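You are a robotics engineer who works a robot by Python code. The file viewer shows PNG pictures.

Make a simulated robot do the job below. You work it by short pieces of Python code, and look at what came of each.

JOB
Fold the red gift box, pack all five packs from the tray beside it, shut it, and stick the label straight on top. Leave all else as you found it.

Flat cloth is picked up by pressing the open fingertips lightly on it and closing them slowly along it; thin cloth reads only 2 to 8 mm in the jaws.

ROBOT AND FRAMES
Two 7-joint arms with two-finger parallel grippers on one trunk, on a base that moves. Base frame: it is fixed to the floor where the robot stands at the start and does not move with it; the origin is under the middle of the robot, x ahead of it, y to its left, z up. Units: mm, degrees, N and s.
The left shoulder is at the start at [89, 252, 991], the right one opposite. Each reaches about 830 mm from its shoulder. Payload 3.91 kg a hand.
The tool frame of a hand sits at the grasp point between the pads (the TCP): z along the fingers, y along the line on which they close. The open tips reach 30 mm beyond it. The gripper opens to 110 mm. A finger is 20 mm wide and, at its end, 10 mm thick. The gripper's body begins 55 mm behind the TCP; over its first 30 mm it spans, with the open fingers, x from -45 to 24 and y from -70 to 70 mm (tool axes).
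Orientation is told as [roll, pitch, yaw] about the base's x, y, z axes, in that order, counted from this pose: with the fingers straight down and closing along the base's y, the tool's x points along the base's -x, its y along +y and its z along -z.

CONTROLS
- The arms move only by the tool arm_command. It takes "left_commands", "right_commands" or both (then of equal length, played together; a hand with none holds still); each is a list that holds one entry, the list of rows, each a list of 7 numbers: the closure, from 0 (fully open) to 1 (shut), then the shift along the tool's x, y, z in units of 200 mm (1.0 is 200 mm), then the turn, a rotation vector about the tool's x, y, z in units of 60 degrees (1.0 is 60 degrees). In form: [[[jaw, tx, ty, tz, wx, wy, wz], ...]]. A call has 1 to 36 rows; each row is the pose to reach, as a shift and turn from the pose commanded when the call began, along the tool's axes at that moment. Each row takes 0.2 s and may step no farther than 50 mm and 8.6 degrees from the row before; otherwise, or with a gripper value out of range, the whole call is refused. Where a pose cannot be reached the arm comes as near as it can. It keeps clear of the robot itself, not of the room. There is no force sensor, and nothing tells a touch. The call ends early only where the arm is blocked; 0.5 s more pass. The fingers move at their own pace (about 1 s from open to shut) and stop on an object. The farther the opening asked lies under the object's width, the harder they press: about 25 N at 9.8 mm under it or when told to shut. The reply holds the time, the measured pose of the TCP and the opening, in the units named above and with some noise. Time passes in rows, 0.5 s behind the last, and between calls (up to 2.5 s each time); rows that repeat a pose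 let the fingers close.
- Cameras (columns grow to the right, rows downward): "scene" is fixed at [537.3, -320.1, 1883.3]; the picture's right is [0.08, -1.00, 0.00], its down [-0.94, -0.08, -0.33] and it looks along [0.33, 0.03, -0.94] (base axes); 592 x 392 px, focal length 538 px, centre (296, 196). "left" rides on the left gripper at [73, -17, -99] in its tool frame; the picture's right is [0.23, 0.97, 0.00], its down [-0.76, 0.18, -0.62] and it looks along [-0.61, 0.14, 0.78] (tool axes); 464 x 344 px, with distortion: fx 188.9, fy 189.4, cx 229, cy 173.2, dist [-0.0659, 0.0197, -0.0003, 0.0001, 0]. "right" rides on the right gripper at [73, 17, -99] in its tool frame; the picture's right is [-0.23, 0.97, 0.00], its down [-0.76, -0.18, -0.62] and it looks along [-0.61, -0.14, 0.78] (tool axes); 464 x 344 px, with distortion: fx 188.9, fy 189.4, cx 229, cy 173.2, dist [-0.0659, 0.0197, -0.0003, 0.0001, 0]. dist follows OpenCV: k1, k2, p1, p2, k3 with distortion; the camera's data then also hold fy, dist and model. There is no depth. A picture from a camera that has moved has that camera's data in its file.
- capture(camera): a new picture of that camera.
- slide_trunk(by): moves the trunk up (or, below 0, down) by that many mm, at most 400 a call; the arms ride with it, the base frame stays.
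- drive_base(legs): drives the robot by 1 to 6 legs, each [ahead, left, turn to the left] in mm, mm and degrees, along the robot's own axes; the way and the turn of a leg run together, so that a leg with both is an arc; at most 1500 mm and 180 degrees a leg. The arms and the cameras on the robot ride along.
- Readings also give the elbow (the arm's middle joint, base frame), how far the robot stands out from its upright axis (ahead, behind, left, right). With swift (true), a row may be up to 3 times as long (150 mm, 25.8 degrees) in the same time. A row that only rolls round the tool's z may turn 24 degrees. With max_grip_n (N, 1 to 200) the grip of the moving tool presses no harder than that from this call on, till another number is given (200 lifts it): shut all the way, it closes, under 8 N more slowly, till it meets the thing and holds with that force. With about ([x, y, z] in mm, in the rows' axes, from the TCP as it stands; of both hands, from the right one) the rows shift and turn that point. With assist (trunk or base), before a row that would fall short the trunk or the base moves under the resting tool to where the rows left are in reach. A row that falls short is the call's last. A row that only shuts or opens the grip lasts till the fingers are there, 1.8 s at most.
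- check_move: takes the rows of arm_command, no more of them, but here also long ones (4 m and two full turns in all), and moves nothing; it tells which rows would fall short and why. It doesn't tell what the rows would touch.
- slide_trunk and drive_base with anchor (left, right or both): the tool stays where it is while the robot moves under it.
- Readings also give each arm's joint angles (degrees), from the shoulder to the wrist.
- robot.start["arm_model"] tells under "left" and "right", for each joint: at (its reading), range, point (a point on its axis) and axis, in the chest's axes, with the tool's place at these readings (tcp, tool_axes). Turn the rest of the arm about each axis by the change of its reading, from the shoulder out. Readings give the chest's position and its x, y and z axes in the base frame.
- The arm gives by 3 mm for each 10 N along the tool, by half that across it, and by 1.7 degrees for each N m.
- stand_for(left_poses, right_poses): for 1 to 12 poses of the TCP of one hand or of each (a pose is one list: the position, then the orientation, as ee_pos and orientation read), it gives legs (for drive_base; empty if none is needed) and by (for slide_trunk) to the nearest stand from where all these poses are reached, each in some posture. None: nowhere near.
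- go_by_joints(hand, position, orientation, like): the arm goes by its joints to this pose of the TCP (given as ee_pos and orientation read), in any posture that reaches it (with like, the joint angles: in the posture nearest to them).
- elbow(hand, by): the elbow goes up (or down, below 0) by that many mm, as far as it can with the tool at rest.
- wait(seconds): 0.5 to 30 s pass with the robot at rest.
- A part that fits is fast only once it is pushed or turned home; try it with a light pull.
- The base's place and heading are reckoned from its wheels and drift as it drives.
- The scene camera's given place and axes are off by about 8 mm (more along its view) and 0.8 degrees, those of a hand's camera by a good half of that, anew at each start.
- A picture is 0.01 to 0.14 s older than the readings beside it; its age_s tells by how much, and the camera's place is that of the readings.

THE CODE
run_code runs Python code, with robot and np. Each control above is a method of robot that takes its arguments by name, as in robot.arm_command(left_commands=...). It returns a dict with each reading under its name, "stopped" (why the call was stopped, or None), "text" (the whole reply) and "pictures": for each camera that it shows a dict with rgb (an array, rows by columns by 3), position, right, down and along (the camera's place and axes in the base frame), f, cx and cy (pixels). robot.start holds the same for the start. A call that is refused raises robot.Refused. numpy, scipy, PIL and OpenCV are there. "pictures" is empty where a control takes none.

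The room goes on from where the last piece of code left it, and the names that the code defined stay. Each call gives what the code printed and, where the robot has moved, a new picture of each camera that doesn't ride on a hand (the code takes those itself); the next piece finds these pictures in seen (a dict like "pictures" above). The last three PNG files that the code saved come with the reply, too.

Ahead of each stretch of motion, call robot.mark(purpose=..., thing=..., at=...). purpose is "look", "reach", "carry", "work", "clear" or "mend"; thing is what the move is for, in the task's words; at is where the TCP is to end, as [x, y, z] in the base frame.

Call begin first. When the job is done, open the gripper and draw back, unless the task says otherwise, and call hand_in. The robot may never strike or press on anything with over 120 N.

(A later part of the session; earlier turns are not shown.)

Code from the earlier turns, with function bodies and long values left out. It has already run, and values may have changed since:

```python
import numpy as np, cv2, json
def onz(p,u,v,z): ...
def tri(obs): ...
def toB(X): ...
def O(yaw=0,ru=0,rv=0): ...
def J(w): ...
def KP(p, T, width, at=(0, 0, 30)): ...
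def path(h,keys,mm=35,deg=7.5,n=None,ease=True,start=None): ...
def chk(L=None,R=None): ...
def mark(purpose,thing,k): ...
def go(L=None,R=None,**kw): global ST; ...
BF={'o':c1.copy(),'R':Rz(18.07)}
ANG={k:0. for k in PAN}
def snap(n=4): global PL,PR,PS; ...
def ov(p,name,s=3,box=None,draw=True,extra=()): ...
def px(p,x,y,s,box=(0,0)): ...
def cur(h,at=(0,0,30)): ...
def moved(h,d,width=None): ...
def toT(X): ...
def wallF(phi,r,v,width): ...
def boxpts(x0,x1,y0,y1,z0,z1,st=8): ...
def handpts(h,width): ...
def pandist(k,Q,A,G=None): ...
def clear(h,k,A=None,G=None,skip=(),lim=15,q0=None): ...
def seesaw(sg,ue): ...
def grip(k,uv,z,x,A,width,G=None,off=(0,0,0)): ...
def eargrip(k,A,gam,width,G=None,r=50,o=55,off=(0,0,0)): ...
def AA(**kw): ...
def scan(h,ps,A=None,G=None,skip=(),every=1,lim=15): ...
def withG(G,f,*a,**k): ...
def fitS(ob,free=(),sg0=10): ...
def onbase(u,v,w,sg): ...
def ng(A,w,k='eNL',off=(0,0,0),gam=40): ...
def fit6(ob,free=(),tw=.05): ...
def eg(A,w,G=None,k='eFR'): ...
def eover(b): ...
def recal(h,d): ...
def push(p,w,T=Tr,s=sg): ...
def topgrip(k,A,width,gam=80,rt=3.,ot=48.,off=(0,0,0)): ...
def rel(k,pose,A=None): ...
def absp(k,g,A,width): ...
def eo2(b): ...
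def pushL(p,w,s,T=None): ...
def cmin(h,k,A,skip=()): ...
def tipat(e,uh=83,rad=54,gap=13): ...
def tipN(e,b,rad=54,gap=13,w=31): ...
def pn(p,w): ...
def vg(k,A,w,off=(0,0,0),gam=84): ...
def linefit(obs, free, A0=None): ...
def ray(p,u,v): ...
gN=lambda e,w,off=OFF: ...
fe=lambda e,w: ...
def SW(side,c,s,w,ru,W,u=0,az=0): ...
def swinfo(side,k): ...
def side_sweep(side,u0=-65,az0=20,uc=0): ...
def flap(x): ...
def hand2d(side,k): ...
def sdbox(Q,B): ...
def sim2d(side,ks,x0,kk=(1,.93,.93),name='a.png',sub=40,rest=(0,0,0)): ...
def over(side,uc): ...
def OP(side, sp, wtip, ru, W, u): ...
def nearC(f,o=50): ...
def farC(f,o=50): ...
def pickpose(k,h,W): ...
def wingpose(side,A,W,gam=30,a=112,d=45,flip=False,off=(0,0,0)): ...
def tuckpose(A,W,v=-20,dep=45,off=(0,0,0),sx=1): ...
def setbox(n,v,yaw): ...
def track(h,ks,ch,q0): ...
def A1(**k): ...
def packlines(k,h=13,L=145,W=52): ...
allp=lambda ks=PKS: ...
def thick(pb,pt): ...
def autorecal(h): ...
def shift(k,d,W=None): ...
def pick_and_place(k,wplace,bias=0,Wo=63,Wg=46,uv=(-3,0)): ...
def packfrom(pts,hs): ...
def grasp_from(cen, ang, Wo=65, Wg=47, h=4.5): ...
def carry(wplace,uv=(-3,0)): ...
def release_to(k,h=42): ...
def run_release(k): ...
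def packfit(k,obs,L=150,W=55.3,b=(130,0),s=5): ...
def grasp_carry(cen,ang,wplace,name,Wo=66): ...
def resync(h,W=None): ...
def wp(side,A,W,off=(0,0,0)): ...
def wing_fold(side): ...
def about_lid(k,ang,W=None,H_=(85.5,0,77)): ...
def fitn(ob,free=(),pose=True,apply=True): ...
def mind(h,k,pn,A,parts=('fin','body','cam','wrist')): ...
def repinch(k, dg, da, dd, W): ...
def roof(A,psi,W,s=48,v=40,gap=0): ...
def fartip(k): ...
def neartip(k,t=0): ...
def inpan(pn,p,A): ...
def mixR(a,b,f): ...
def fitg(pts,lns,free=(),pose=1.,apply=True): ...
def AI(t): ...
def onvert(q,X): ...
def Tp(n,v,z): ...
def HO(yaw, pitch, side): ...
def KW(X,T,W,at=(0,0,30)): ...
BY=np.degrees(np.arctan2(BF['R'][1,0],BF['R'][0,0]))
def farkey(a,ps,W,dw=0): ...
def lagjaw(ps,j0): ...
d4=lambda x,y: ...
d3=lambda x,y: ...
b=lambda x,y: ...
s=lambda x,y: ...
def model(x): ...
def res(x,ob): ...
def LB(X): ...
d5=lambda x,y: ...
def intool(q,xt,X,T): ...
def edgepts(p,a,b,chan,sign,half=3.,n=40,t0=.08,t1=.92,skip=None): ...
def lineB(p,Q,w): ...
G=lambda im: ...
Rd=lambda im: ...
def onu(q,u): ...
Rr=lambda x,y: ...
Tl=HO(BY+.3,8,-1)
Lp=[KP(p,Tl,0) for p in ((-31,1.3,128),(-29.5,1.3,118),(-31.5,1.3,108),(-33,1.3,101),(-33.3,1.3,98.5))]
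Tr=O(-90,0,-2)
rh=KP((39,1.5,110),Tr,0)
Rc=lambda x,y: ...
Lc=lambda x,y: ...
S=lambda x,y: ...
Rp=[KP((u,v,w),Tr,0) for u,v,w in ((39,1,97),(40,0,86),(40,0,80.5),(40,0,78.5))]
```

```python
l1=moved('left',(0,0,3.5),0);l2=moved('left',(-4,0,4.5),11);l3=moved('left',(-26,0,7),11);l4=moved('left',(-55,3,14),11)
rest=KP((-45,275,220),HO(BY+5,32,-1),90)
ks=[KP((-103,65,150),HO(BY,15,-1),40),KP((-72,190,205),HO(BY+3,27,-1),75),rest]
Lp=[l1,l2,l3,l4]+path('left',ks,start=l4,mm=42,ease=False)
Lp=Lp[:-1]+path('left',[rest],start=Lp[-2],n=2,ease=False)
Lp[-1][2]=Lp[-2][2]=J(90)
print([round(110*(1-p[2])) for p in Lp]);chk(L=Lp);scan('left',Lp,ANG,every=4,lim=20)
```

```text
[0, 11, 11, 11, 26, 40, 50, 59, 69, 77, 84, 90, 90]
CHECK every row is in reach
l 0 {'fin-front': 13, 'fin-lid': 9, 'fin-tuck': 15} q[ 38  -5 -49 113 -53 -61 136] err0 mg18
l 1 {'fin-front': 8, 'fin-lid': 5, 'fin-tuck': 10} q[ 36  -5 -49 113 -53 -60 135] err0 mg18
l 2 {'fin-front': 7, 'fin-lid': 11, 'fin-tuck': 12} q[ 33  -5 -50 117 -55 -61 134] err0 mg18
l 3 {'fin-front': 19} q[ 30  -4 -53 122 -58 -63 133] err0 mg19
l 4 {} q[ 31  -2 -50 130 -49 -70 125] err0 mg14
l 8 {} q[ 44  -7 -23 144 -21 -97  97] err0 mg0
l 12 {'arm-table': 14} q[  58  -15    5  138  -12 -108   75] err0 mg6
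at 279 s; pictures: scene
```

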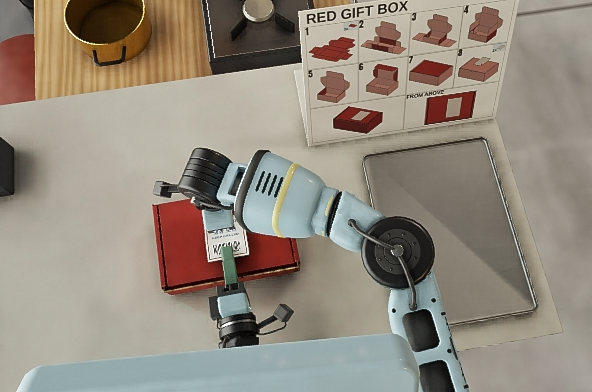

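```python
rest=KP((0,290,190),HO(BY,10,-1),90)
ks=[KP((-92,60,150),HO(BY,9,-1),40),KP((-38,200,178),HO(BY,10,-1),75),rest]
Lp=[l1,l2,l3,l4]+path('left',ks,start=l4,mm=42,ease=False)
Lp=Lp[:-1]+path('left',[rest],start=Lp[-2],n=2,ease=False)
Lp[-1][2]=Lp[-2][2]=J(90)
print([round(110*(1-p[2])) for p in Lp]);r=chk(L=Lp);scan('left',Lp,ANG,every=4,lim=20)
if r['every row is in reach']:
    mark('clear','label',rest)
    go(L=Lp)
    snap(4)
    ov(PS,'s.png',6,(140,170,320,330),draw=False)
    ov(PR,'r.png',3,(60,0,400,250),draw=False)
```

```text
[0, 11, 11, 11, 28, 43, 52, 61, 70, 78, 84, 90, 90]
CHECK every row is in reach
l 0 {'fin-front': 13, 'fin-lid': 9, 'fin-tuck': 15} q[ 38  -5 -49 113 -53 -61 136] err0 mg18
l 1 {'fin-front': 8, 'fin-lid': 5, 'fin-tuck': 10} q[ 36  -5 -49 113 -53 -60 135] err0 mg18
l 2 {'fin-front': 7, 'fin-lid': 11, 'fin-tuck': 12} q[ 33  -5 -50 117 -55 -61 134] err0 mg18
l 3 {'fin-front': 19} q[ 30  -4 -53 122 -58 -63 133] err0 mg19
l 4 {} q[ 30  -2 -50 129 -51 -66 126] err0 mg15
l 8 {} q[ 35   8 -24 139 -18 -67 112] err0 mg5
l 12 {} q[ 40  16  -4 132   6 -62 103] err0 mg12
at 279 s; pictures: scene
```

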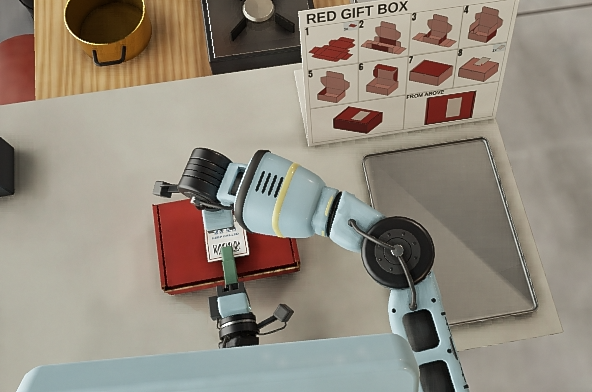

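```python
print(repr(r['every row is in reach']))
mark('clear','label',rest)
go(L=Lp)
snap(4)
ov(PS,'s.png',6,(140,170,320,330),draw=False)
ov(PR,'r.png',3,(40,0,400,250),draw=False)
```

```text
''
t 282.7 rows 13
left tip [ -0.7 291.8 190.2] dev [-0.7  1.9  0.1] cam [1.  0.6 0.4] fk [0.2 0.7 0.4] ang [-0.1 -0.2 -0.1] w 89.9 q [ 48  44 -24 132   0 -60 138]
right tip [40.  -1.  79.5] dev [-0. -1.  1.] cam [ 0.6 -0.9  0.1] fk [-0.  -0.7  1.9] ang [-0.1 -0.   0.1] w 0.0 q [ 124    8 -103   65  -82   80  -30]
at 283 s; pictures: scene, s.png, r.png
```

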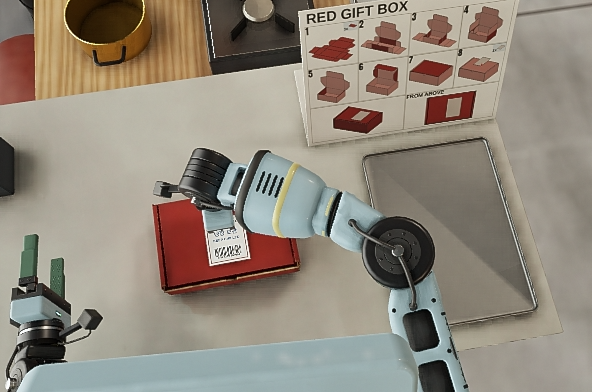

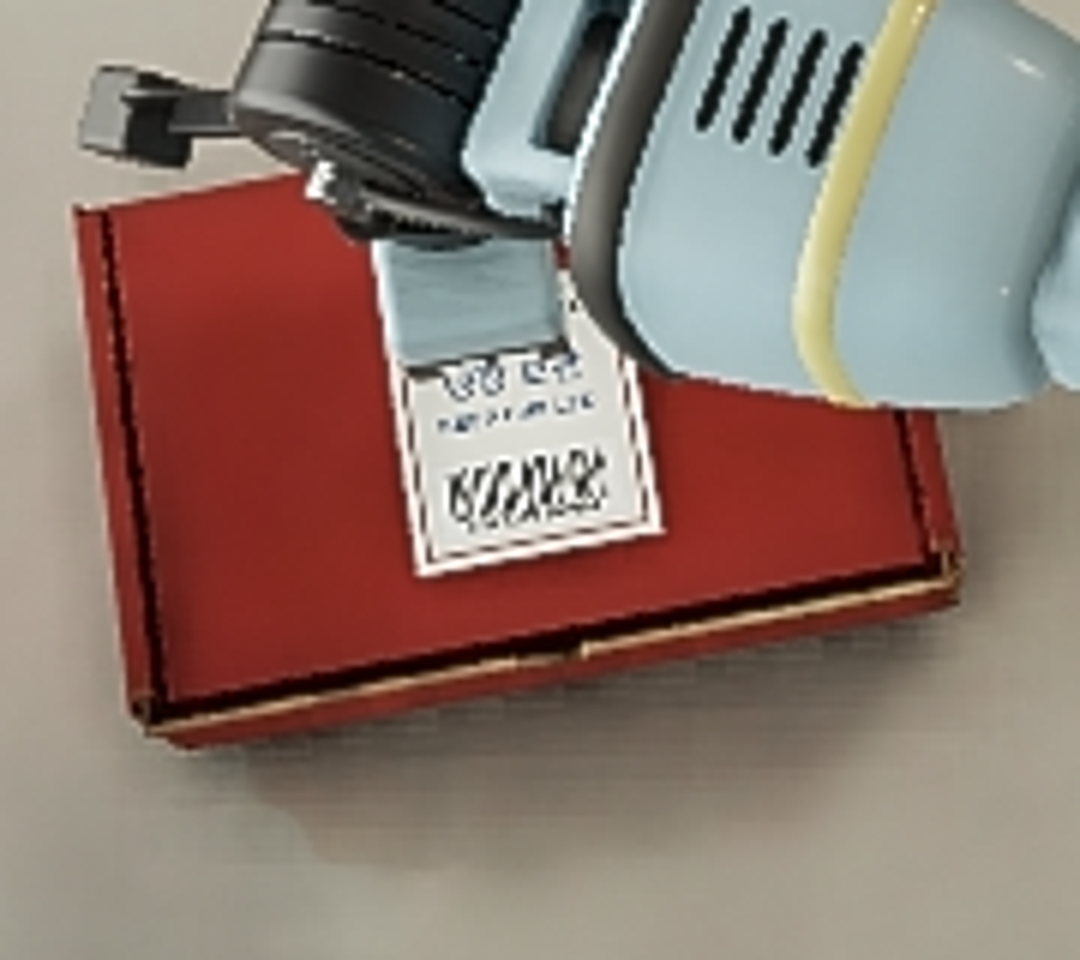

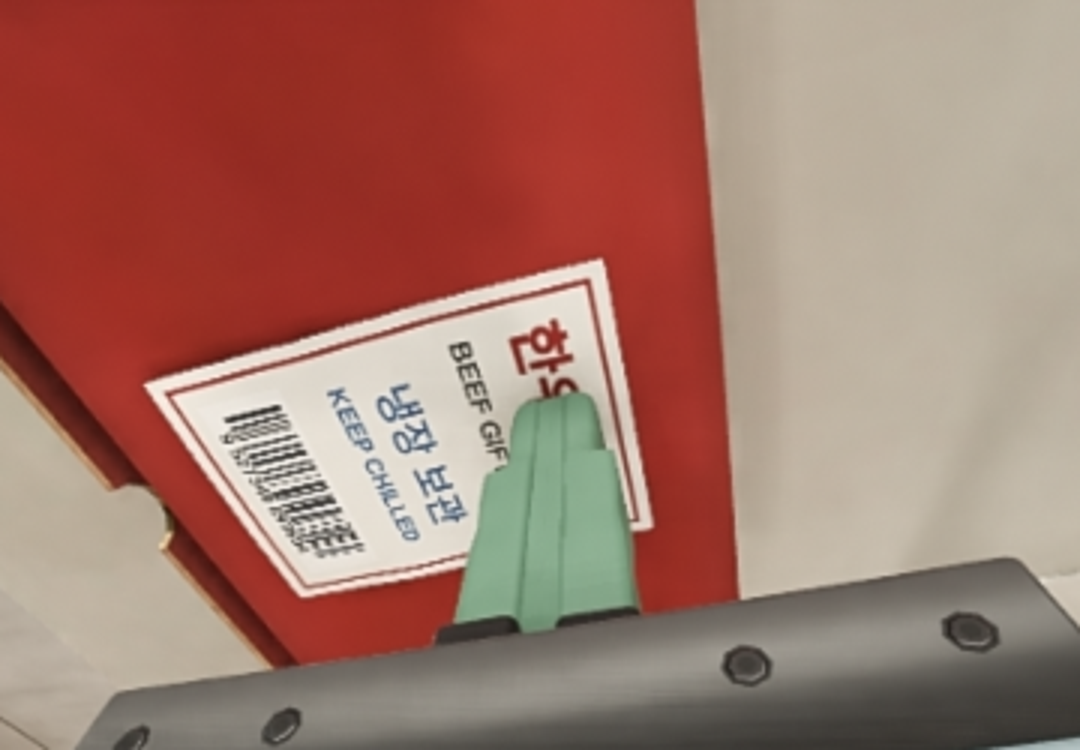

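```python
Rc=lambda x,y:px(PR,x,y,3,(40,0));S=lambda x,y:px(PS,x,y,6,(140,170))
for nm,ob_ in (('nl',[Rc(143,383),S(418,578)]),('nr',[Rc(300,598),S(665,531)])):
    P,e=tri(ob_);print(nm,toB(P),e)
print('lid front',onu(Rc(2,297),-78.3),onu(Rc(298,663),-77.8),'wall',onu(Rc(2,358),-87.5),onu(Rc(270,665),-87))
print('lid back',lineB(PR,edgepts(PR,Rc(695,0),Rc(739,598),G,-1),81))
print('lab far',lineB(PR,edgepts(PR,Rc(603,259),Rc(654,527),G,1,half=1.5),80.3))
for w in (75,77,79): print(w,'lid near sc',lineB(PS,edgepts(PS,S(170,700),S(925,556),Rd,-1,half=2,skip=(.36,.58)),w),'rc',lineB(PR,edgepts(PR,Rc(2,297),Rc(298,663),Rd,1,half=2),w))
ov(PL,'l.png',2,draw=False)
```

```text
nl [-55.2  37.4  77.8] [0.9, 0.9]
nr [-54.4 -38.8  78.6] [0.5, 0.5]
lid front [-78.3  61.7  71.3] [-77.8 -75.4  72.6] wall [-87.5  49.9  74. ] [-87.  -72.2  74.2]
lid back (array([82. , 19.1]), np.float64(0.42), 0.07)
lab far (array([59. ,  4.9]), np.float64(0.52), 0.09)
75 lid near sc (array([-78.2,  -1.5]), np.float64(0.42), 0.26) rc (array([-77.1, -20. ]), np.float64(-0.89), 0.03)
77 lid near sc (array([-78.6,  -1.7]), np.float64(0.42), 0.26) rc (array([-75.1, -18.6]), np.float64(-0.89), 0.03)
79 lid near sc (array([-79.1,  -1.8]), np.float64(0.42), 0.26) rc (array([-73.1, -17.2]), np.float64(-0.89), 0.03)
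at 283 s; pictures: l.png
```

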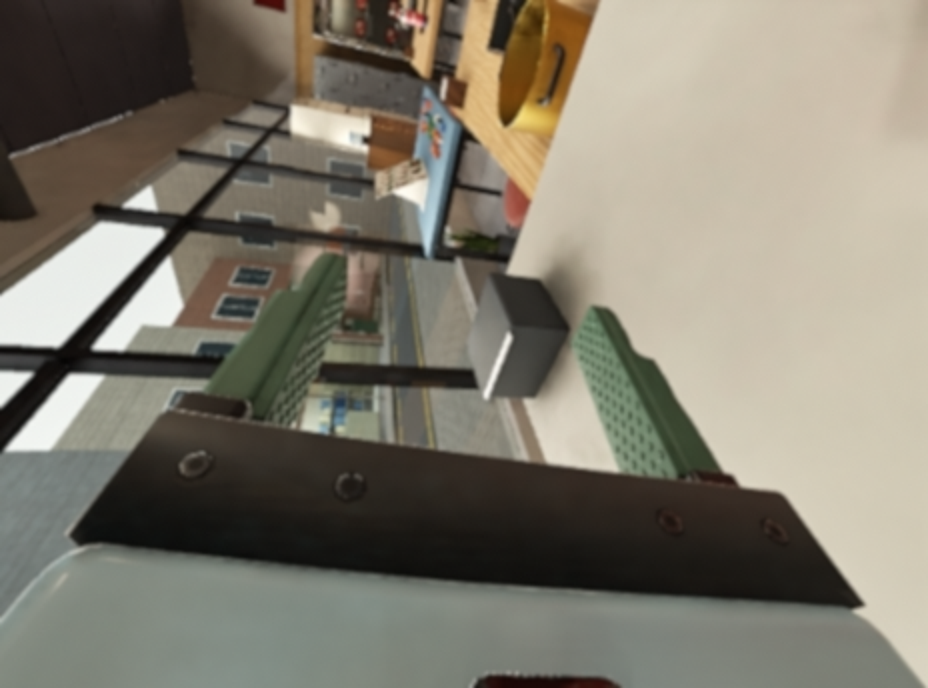

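```python
Rp=[KP((u,0,w),Tr,0) for u,w in ((37,87),(20,92),(4,86),(3,78),(3,75))]
mark('work','label',Rp[-1])
go(R=Rp)
snap(3)
ov(PR,'r.png',3,(40,0,400,250),draw=False)
```

```text
t 284.0 rows 5
left tip [ -0.6 291.7 190.6] dev [-0.6  1.8  0.5] cam [1.2 0.5 0.9] fk [0.3 0.9 0.4] ang [-0.1 -0.2 -0.1] w 89.9 q [ 48  44 -24 132   0 -60 138]
right tip [ 5.7 -1.7 79.3] dev [ 2.6 -1.7  4.3] cam [ 2.2 -1.3  2.8] fk [ 2.  -1.2  3.8] ang [-0.1 -0.3  0. ] w 0.0 q [ 125   11 -103   76  -83   79  -22]
at 284 s; pictures: scene, r.png
```

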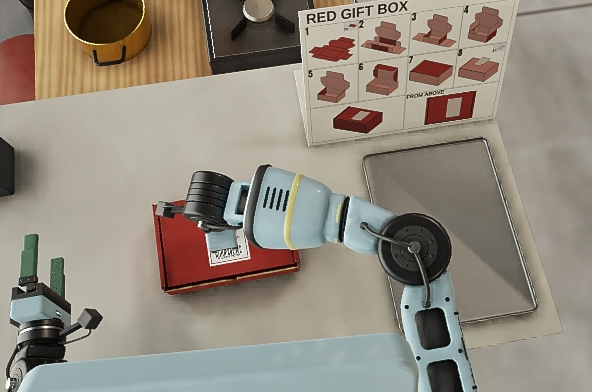

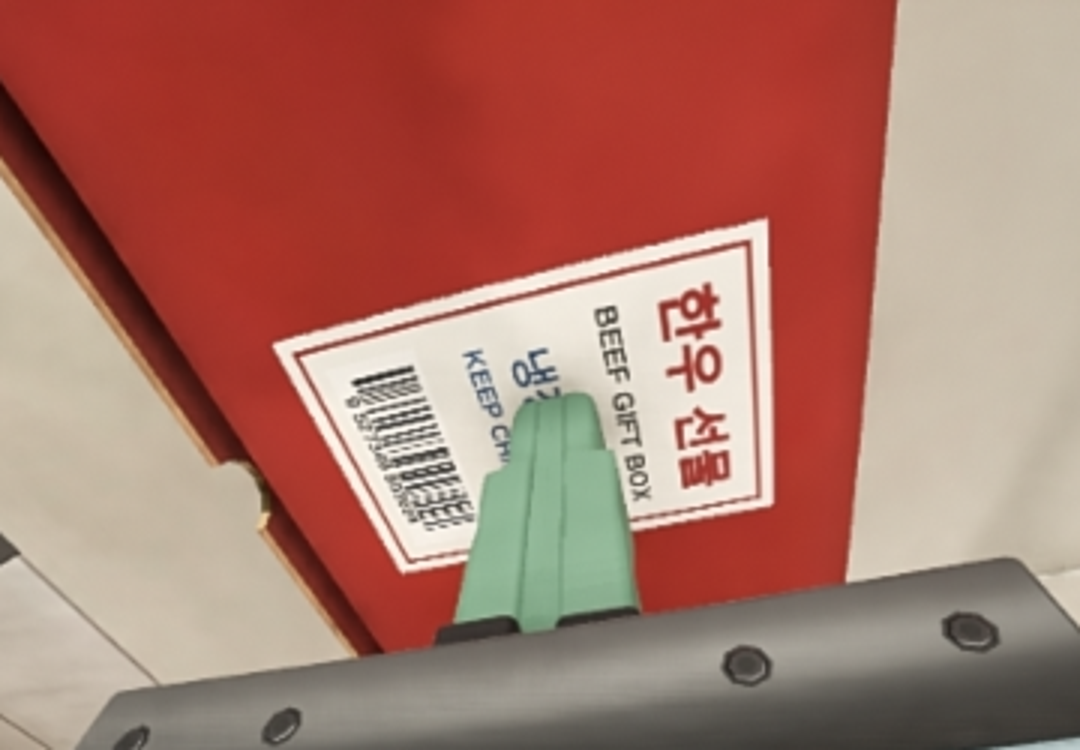

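```python
Rp=[KP((u,1,w),Tr,0) for u,w in ((0,86),(-20,91),(-38,85),(-39,77),(-39,74.3))]
mark('work','label',Rp[-1])
go(R=Rp)
snap(3)
ov(PR,'r.png',3,(40,0,400,250),draw=False)
```

```text
t 285.2 rows 5
left tip [ -0.6 291.5 190.5] dev [-0.6  1.5  0.4] cam [1.1 0.3 0.8] fk [0.3 0.1 1.5] ang [-0.1 -0.2 -0.1] w 89.9 q [ 48  44 -24 132   0 -60 139]
right tip [-37.2  -3.   77.8] dev [ 1.7 -4.   3.5] cam [ 1.3 -4.4  2. ] fk [ 1.6 -4.9  3.9] ang [-0.1 -0.2 -0.1] w 0.0 q [ 126   14 -104   88  -84   78  -14]
at 285 s; pictures: scene, r.png
```

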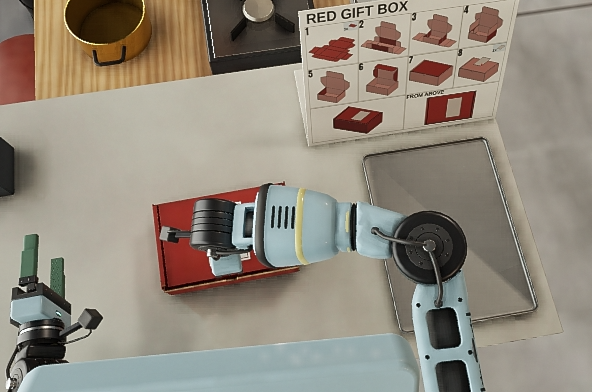

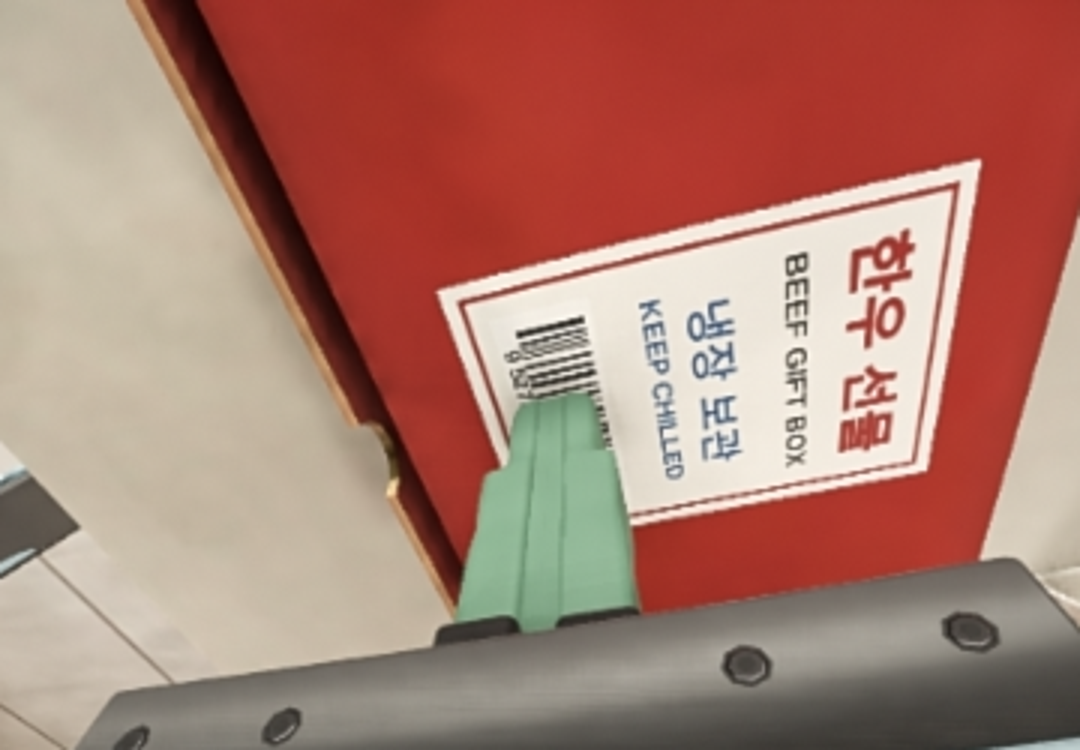

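```python
Rp=[KP((-39,0,90),Tr,0),KP((-36,-12,118),Tr,0),KP((-32,-32,140),Tr,30)]
mark('clear','label',Rp[-1])
go(R=Rp)
snap(5)
ov(PR,'r.png',4,(100,0,400,200),draw=False)
ov(PS,'s.png',6,(140,170,320,330),draw=False)
```

```text
t 286.4 rows 3
left tip [  0.6 290.5 189.7] dev [ 0.6  0.6 -0.3] cam [ 2.   0.3 -0.5] fk [0.9 0.4 0.3] ang [-0.1 -0.1 -0.1] w 89.9 q [ 48  44 -24 132   0 -60 139]
right tip [-30.5 -32.  134.8] dev [ 1.5  0.1 -5.2] cam [ 1.8  0.4 -6.3] fk [ 1.4 -0.6 -4.3] ang [-0.1 -0.   0.1] w 30.2 q [ 131   19 -101   90  -80   83  -17]
at 286 s; pictures: scene, r.png, s.png
```

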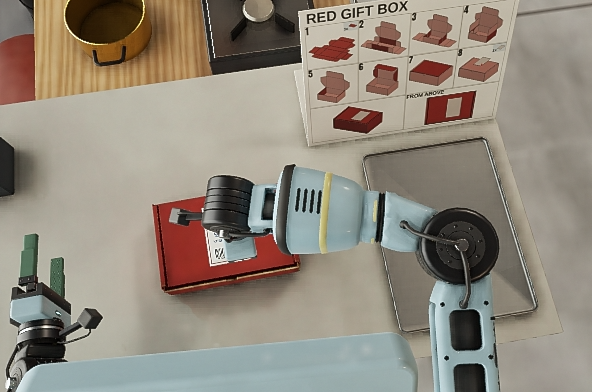

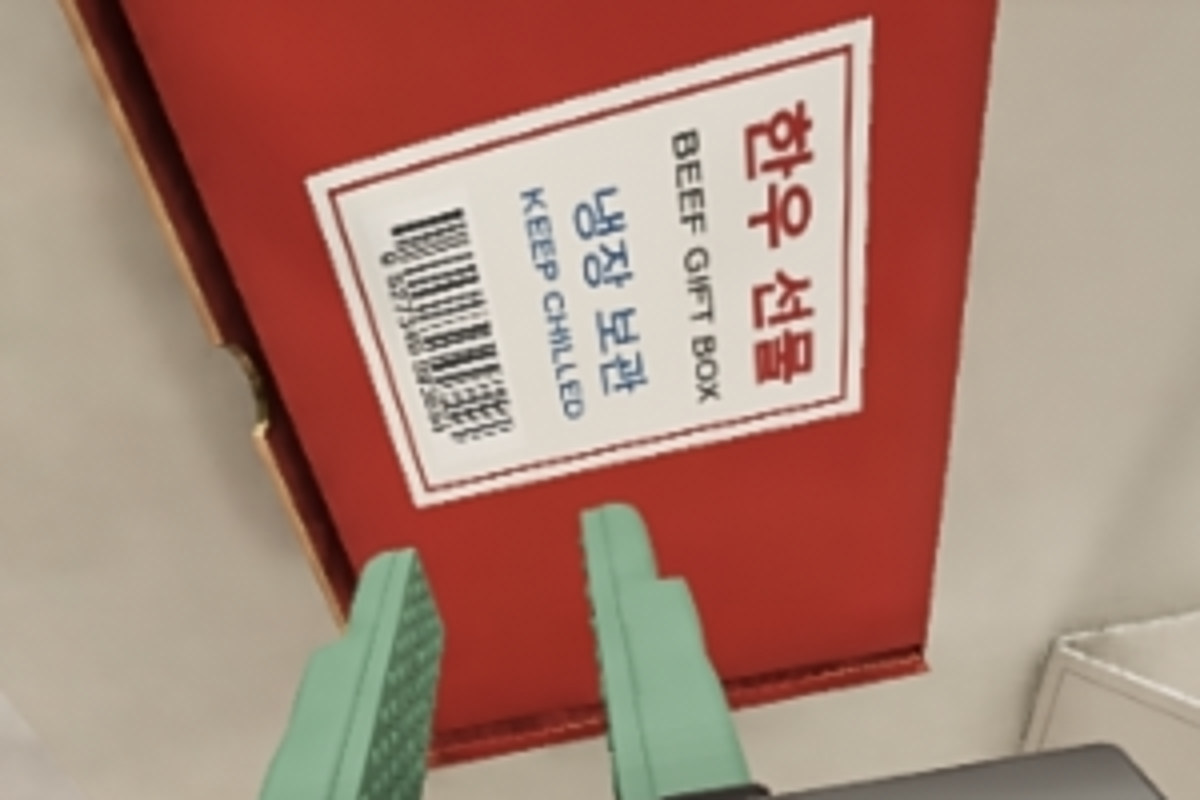

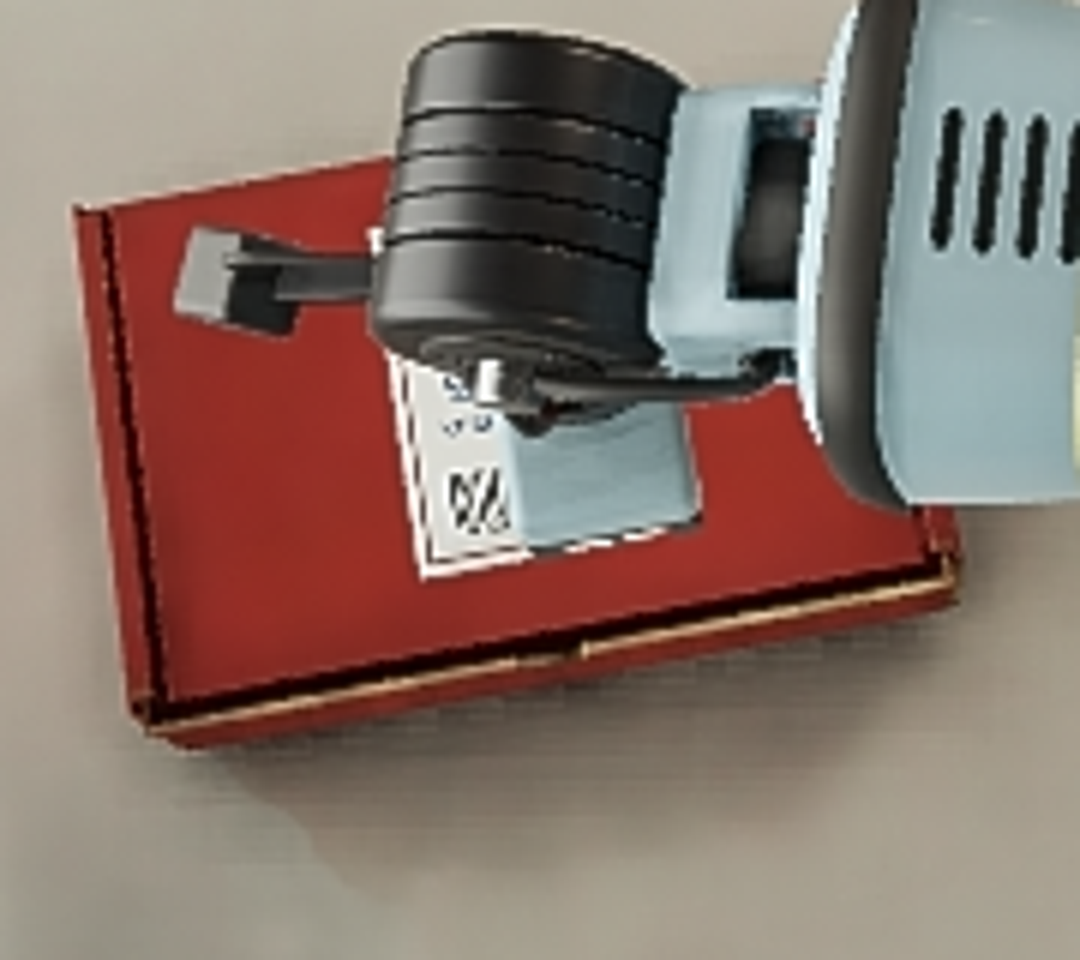

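```python
Rc=lambda x,y:px(PR,x,y,4,(100,0))
for nm,a,b_,sg in (('left edge',(305,177),(872,15),1),('right edge',(420,508),(860,410),-1)):
    Q=edgepts(PR,Rc(*a),Rc(*b_),G,sg,half=3,n=12,t0=.04,t1=.96);X=np.array([toB(onz(PR,*q,BF['o'][2]+78))[:2] for q in Q]);c=np.polyfit(X[:,0],X[:,1],1);print(nm,(X[:,1]-np.polyval(c,X[:,0])).round(2))
print('lid back',lineB(PR,edgepts(PR,Rc(998,2),Rc(925,640),G,-1,half=4),81),'lab far',lineB(PR,edgepts(PR,Rc(872,15),Rc(860,410),G,1,half=1.5),80.3))
end=KP((-75,-235,235),O(-90,0,-12),105)
Rp=path('right',[KP((-42,-95,185),O(-90,0,-6),75),end],mm=40)
Rp[-1][2]=Rp[-2][2]=J(105)
print([round(110*(1-p[2])) for p in Rp]);r=chk(R=Rp)
if 'every row is in reach' in r['text']:
    mark('clear','gift box',end)
    go(R=Rp)
    snap(6)
    ov(PS,'s.png',6,(140,170,320,330),draw=False)
```

```text
left edge [-0.  -0.1  0.   0.1 -0.1  0.1  0.  -0.1  0.   0.1 -0.  -0.1]
right edge [-0.2 -0.1  0.2 -0.2  0.3 -0.1  0.2  0.   0.   0.1 -0.2 -0. ]
lid back (array([ 80. , -25.4]), np.float64(0.35), 0.12) lab far (array([57.2,  4.1]), np.float64(0.49), 0.13)
[41, 63, 79, 86, 94, 105, 105]
CHECK every row is in reach
t 288.3 rows 7
left tip [  0.5 290.6 189.6] dev [ 0.5  0.6 -0.4] cam [ 1.9  0.3 -0.5] fk [0.4 0.5 0.8] ang [-0.1 -0.1 -0.1] w 89.9 q [ 48  44 -24 132   0 -60 138]
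right tip [ -73.8 -237.1  233.1] dev [ 1.1 -2.  -1.9] cam [ 2.  -0.6 -4.2] fk [ 0.8 -0.8 -1.2] ang [-0.2 -0.2  0.1] w 105.0 q [145  56 -98 118 -81  91 -25]
at 288 s; pictures: scene, s.png
```

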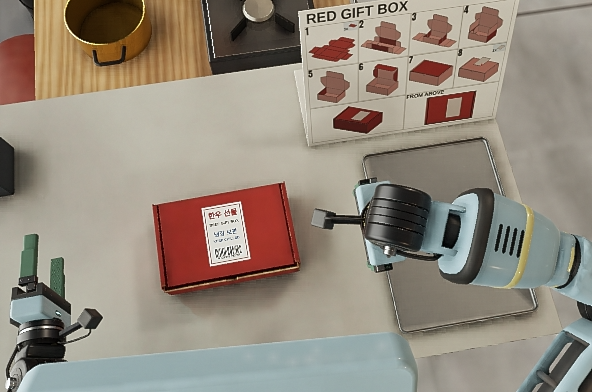

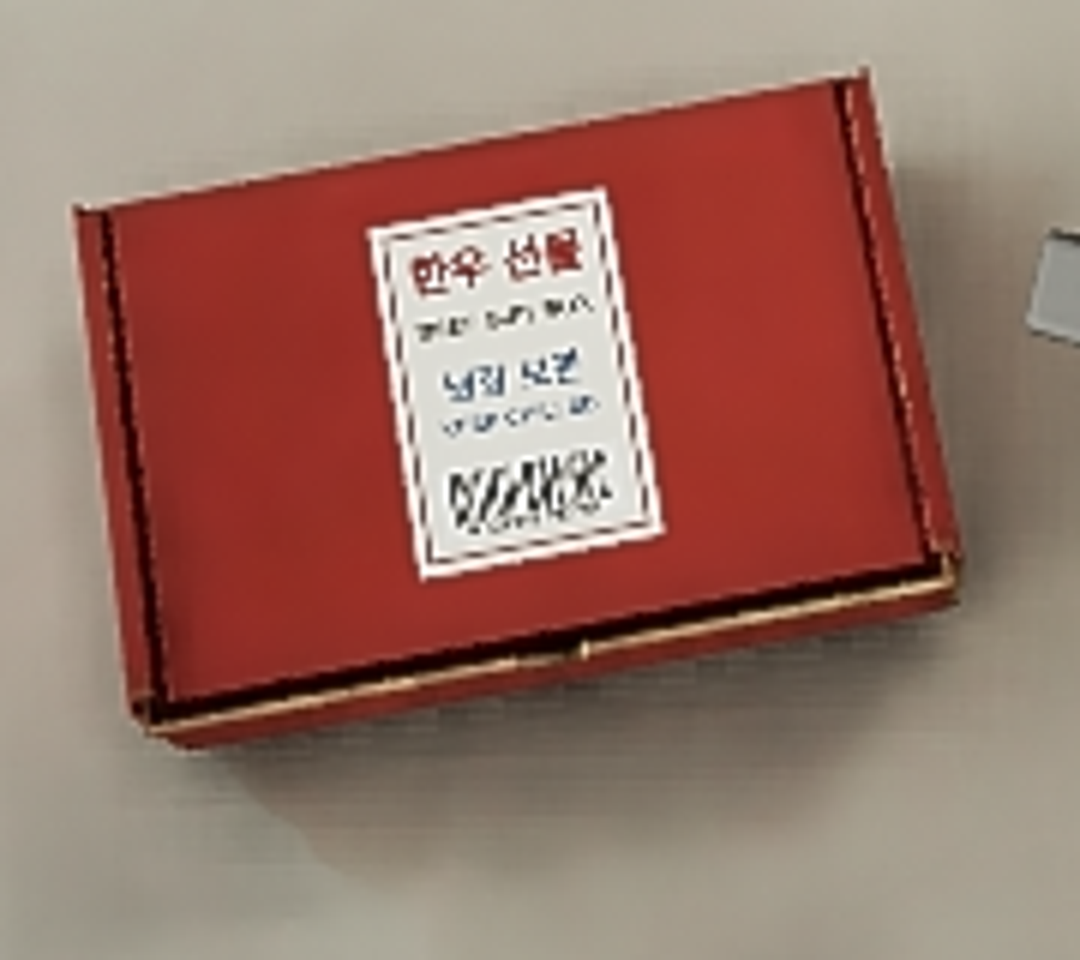

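```python
P0=PS
robot.wait(seconds=4)
snap(8)
S=lambda x,y:px(PS,x,y,6,(140,170))
for nm,p in (('before',P0),('after',PS)): print(nm,'lid near',lineB(p,edgepts(p,S(170,700),S(925,556),Rd,-1,half=2,skip=(.36,.58)),76))
print('lid far',lineB(PS,edgepts(PS,S(112,210),S(836,82),G,-1),81))
print('box left',lineB(PS,edgepts(PS,S(75,208),S(130,705),G,1),81),'box right',lineB(PS,edgepts(PS,S(868,72),S(958,545),G,-1),81))
print('lab far',lineB(PS,edgepts(PS,S(366,228),S(607,186),G,1,half=2),80.5),'lab near',lineB(PS,edgepts(PS,S(419,580),S(665,532),G,-1,half=2),77))
print('lab left',lineB(PS,edgepts(PS,S(366,228),S(419,580),G,-1,half=2),(80.5,77)),'lab right',lineB(PS,edgepts(PS,S(607,186),S(665,532),G,1,half=2),(80.5,77)))
ov(PS,'s.png',5,(290,0,530,155),draw=False)
ov(PS,'s2.png',2,draw=False)
```

```text
before lid near (array([-78.5,  -1.6]), np.float64(0.41), 0.27)
after lid near (array([-78.5,  -1.6]), np.float64(0.41), 0.28)
lid far (array([80.5,  2.1]), np.float64(0.36), 0.3)
box left (array([ -0.5, 129.2]), np.float64(0.46), 0.22) box right (array([   1.6, -126.4]), np.float64(0.52), 0.27)
lab far (array([57.8,  1.2]), np.float64(0.56), 0.21) lab near (array([-55.5,  -0. ]), np.float64(0.48), 0.24)
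lab left (array([ 0.5, 38.3]), np.float64(0.49), 0.17) lab right (array([  1.3, -37.4]), np.float64(0.57), 0.17)
at 292 s; pictures: scene, s.png, s2.png
```

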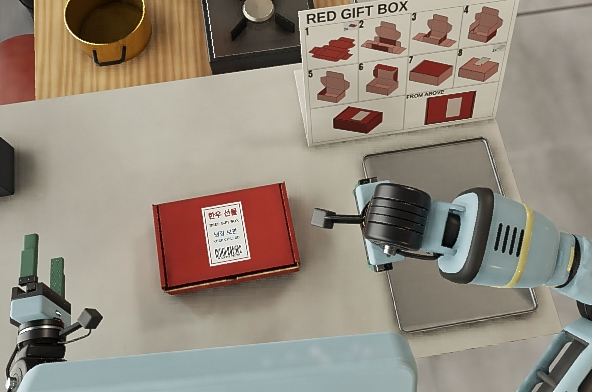

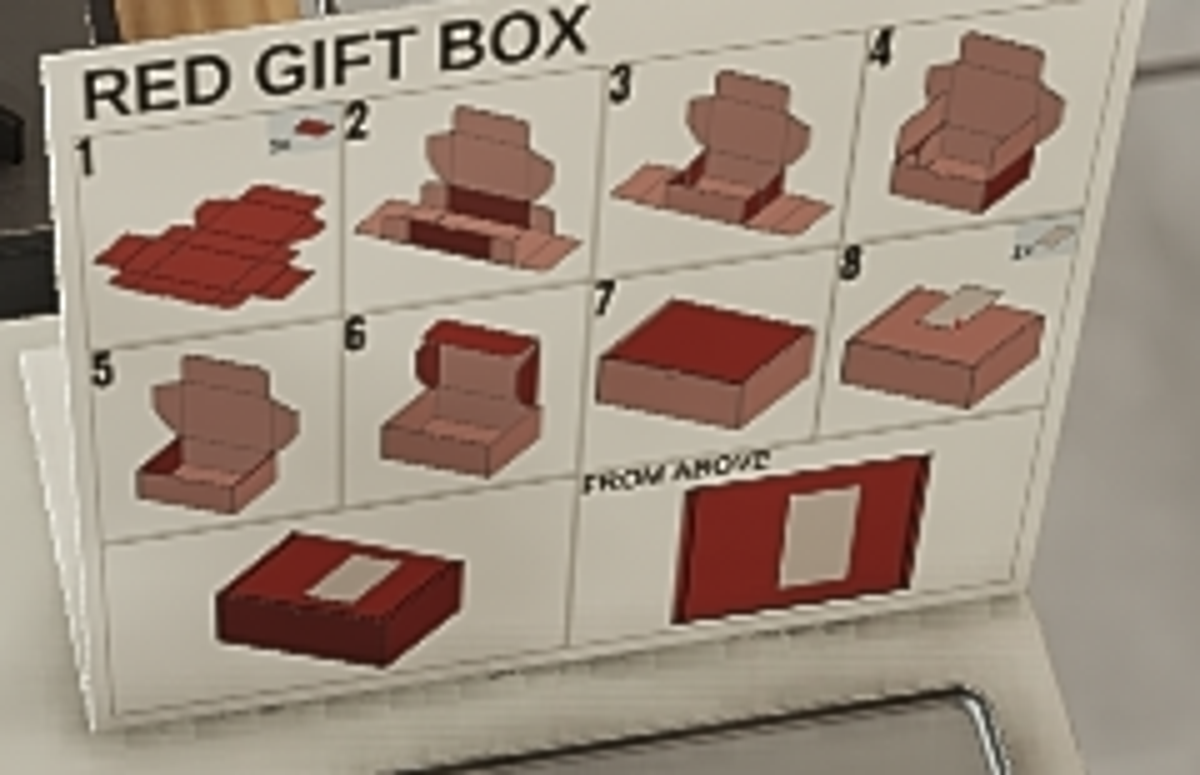

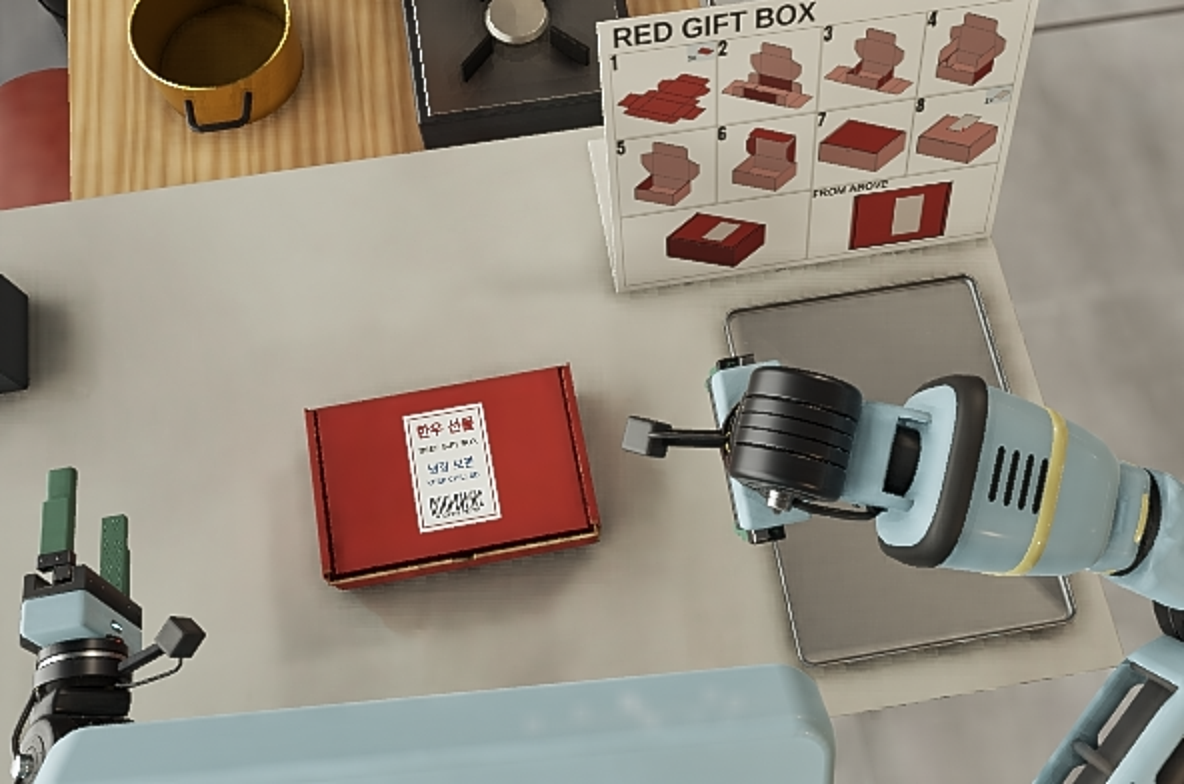

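Request:
hand_in()

```text
Handed in.
```

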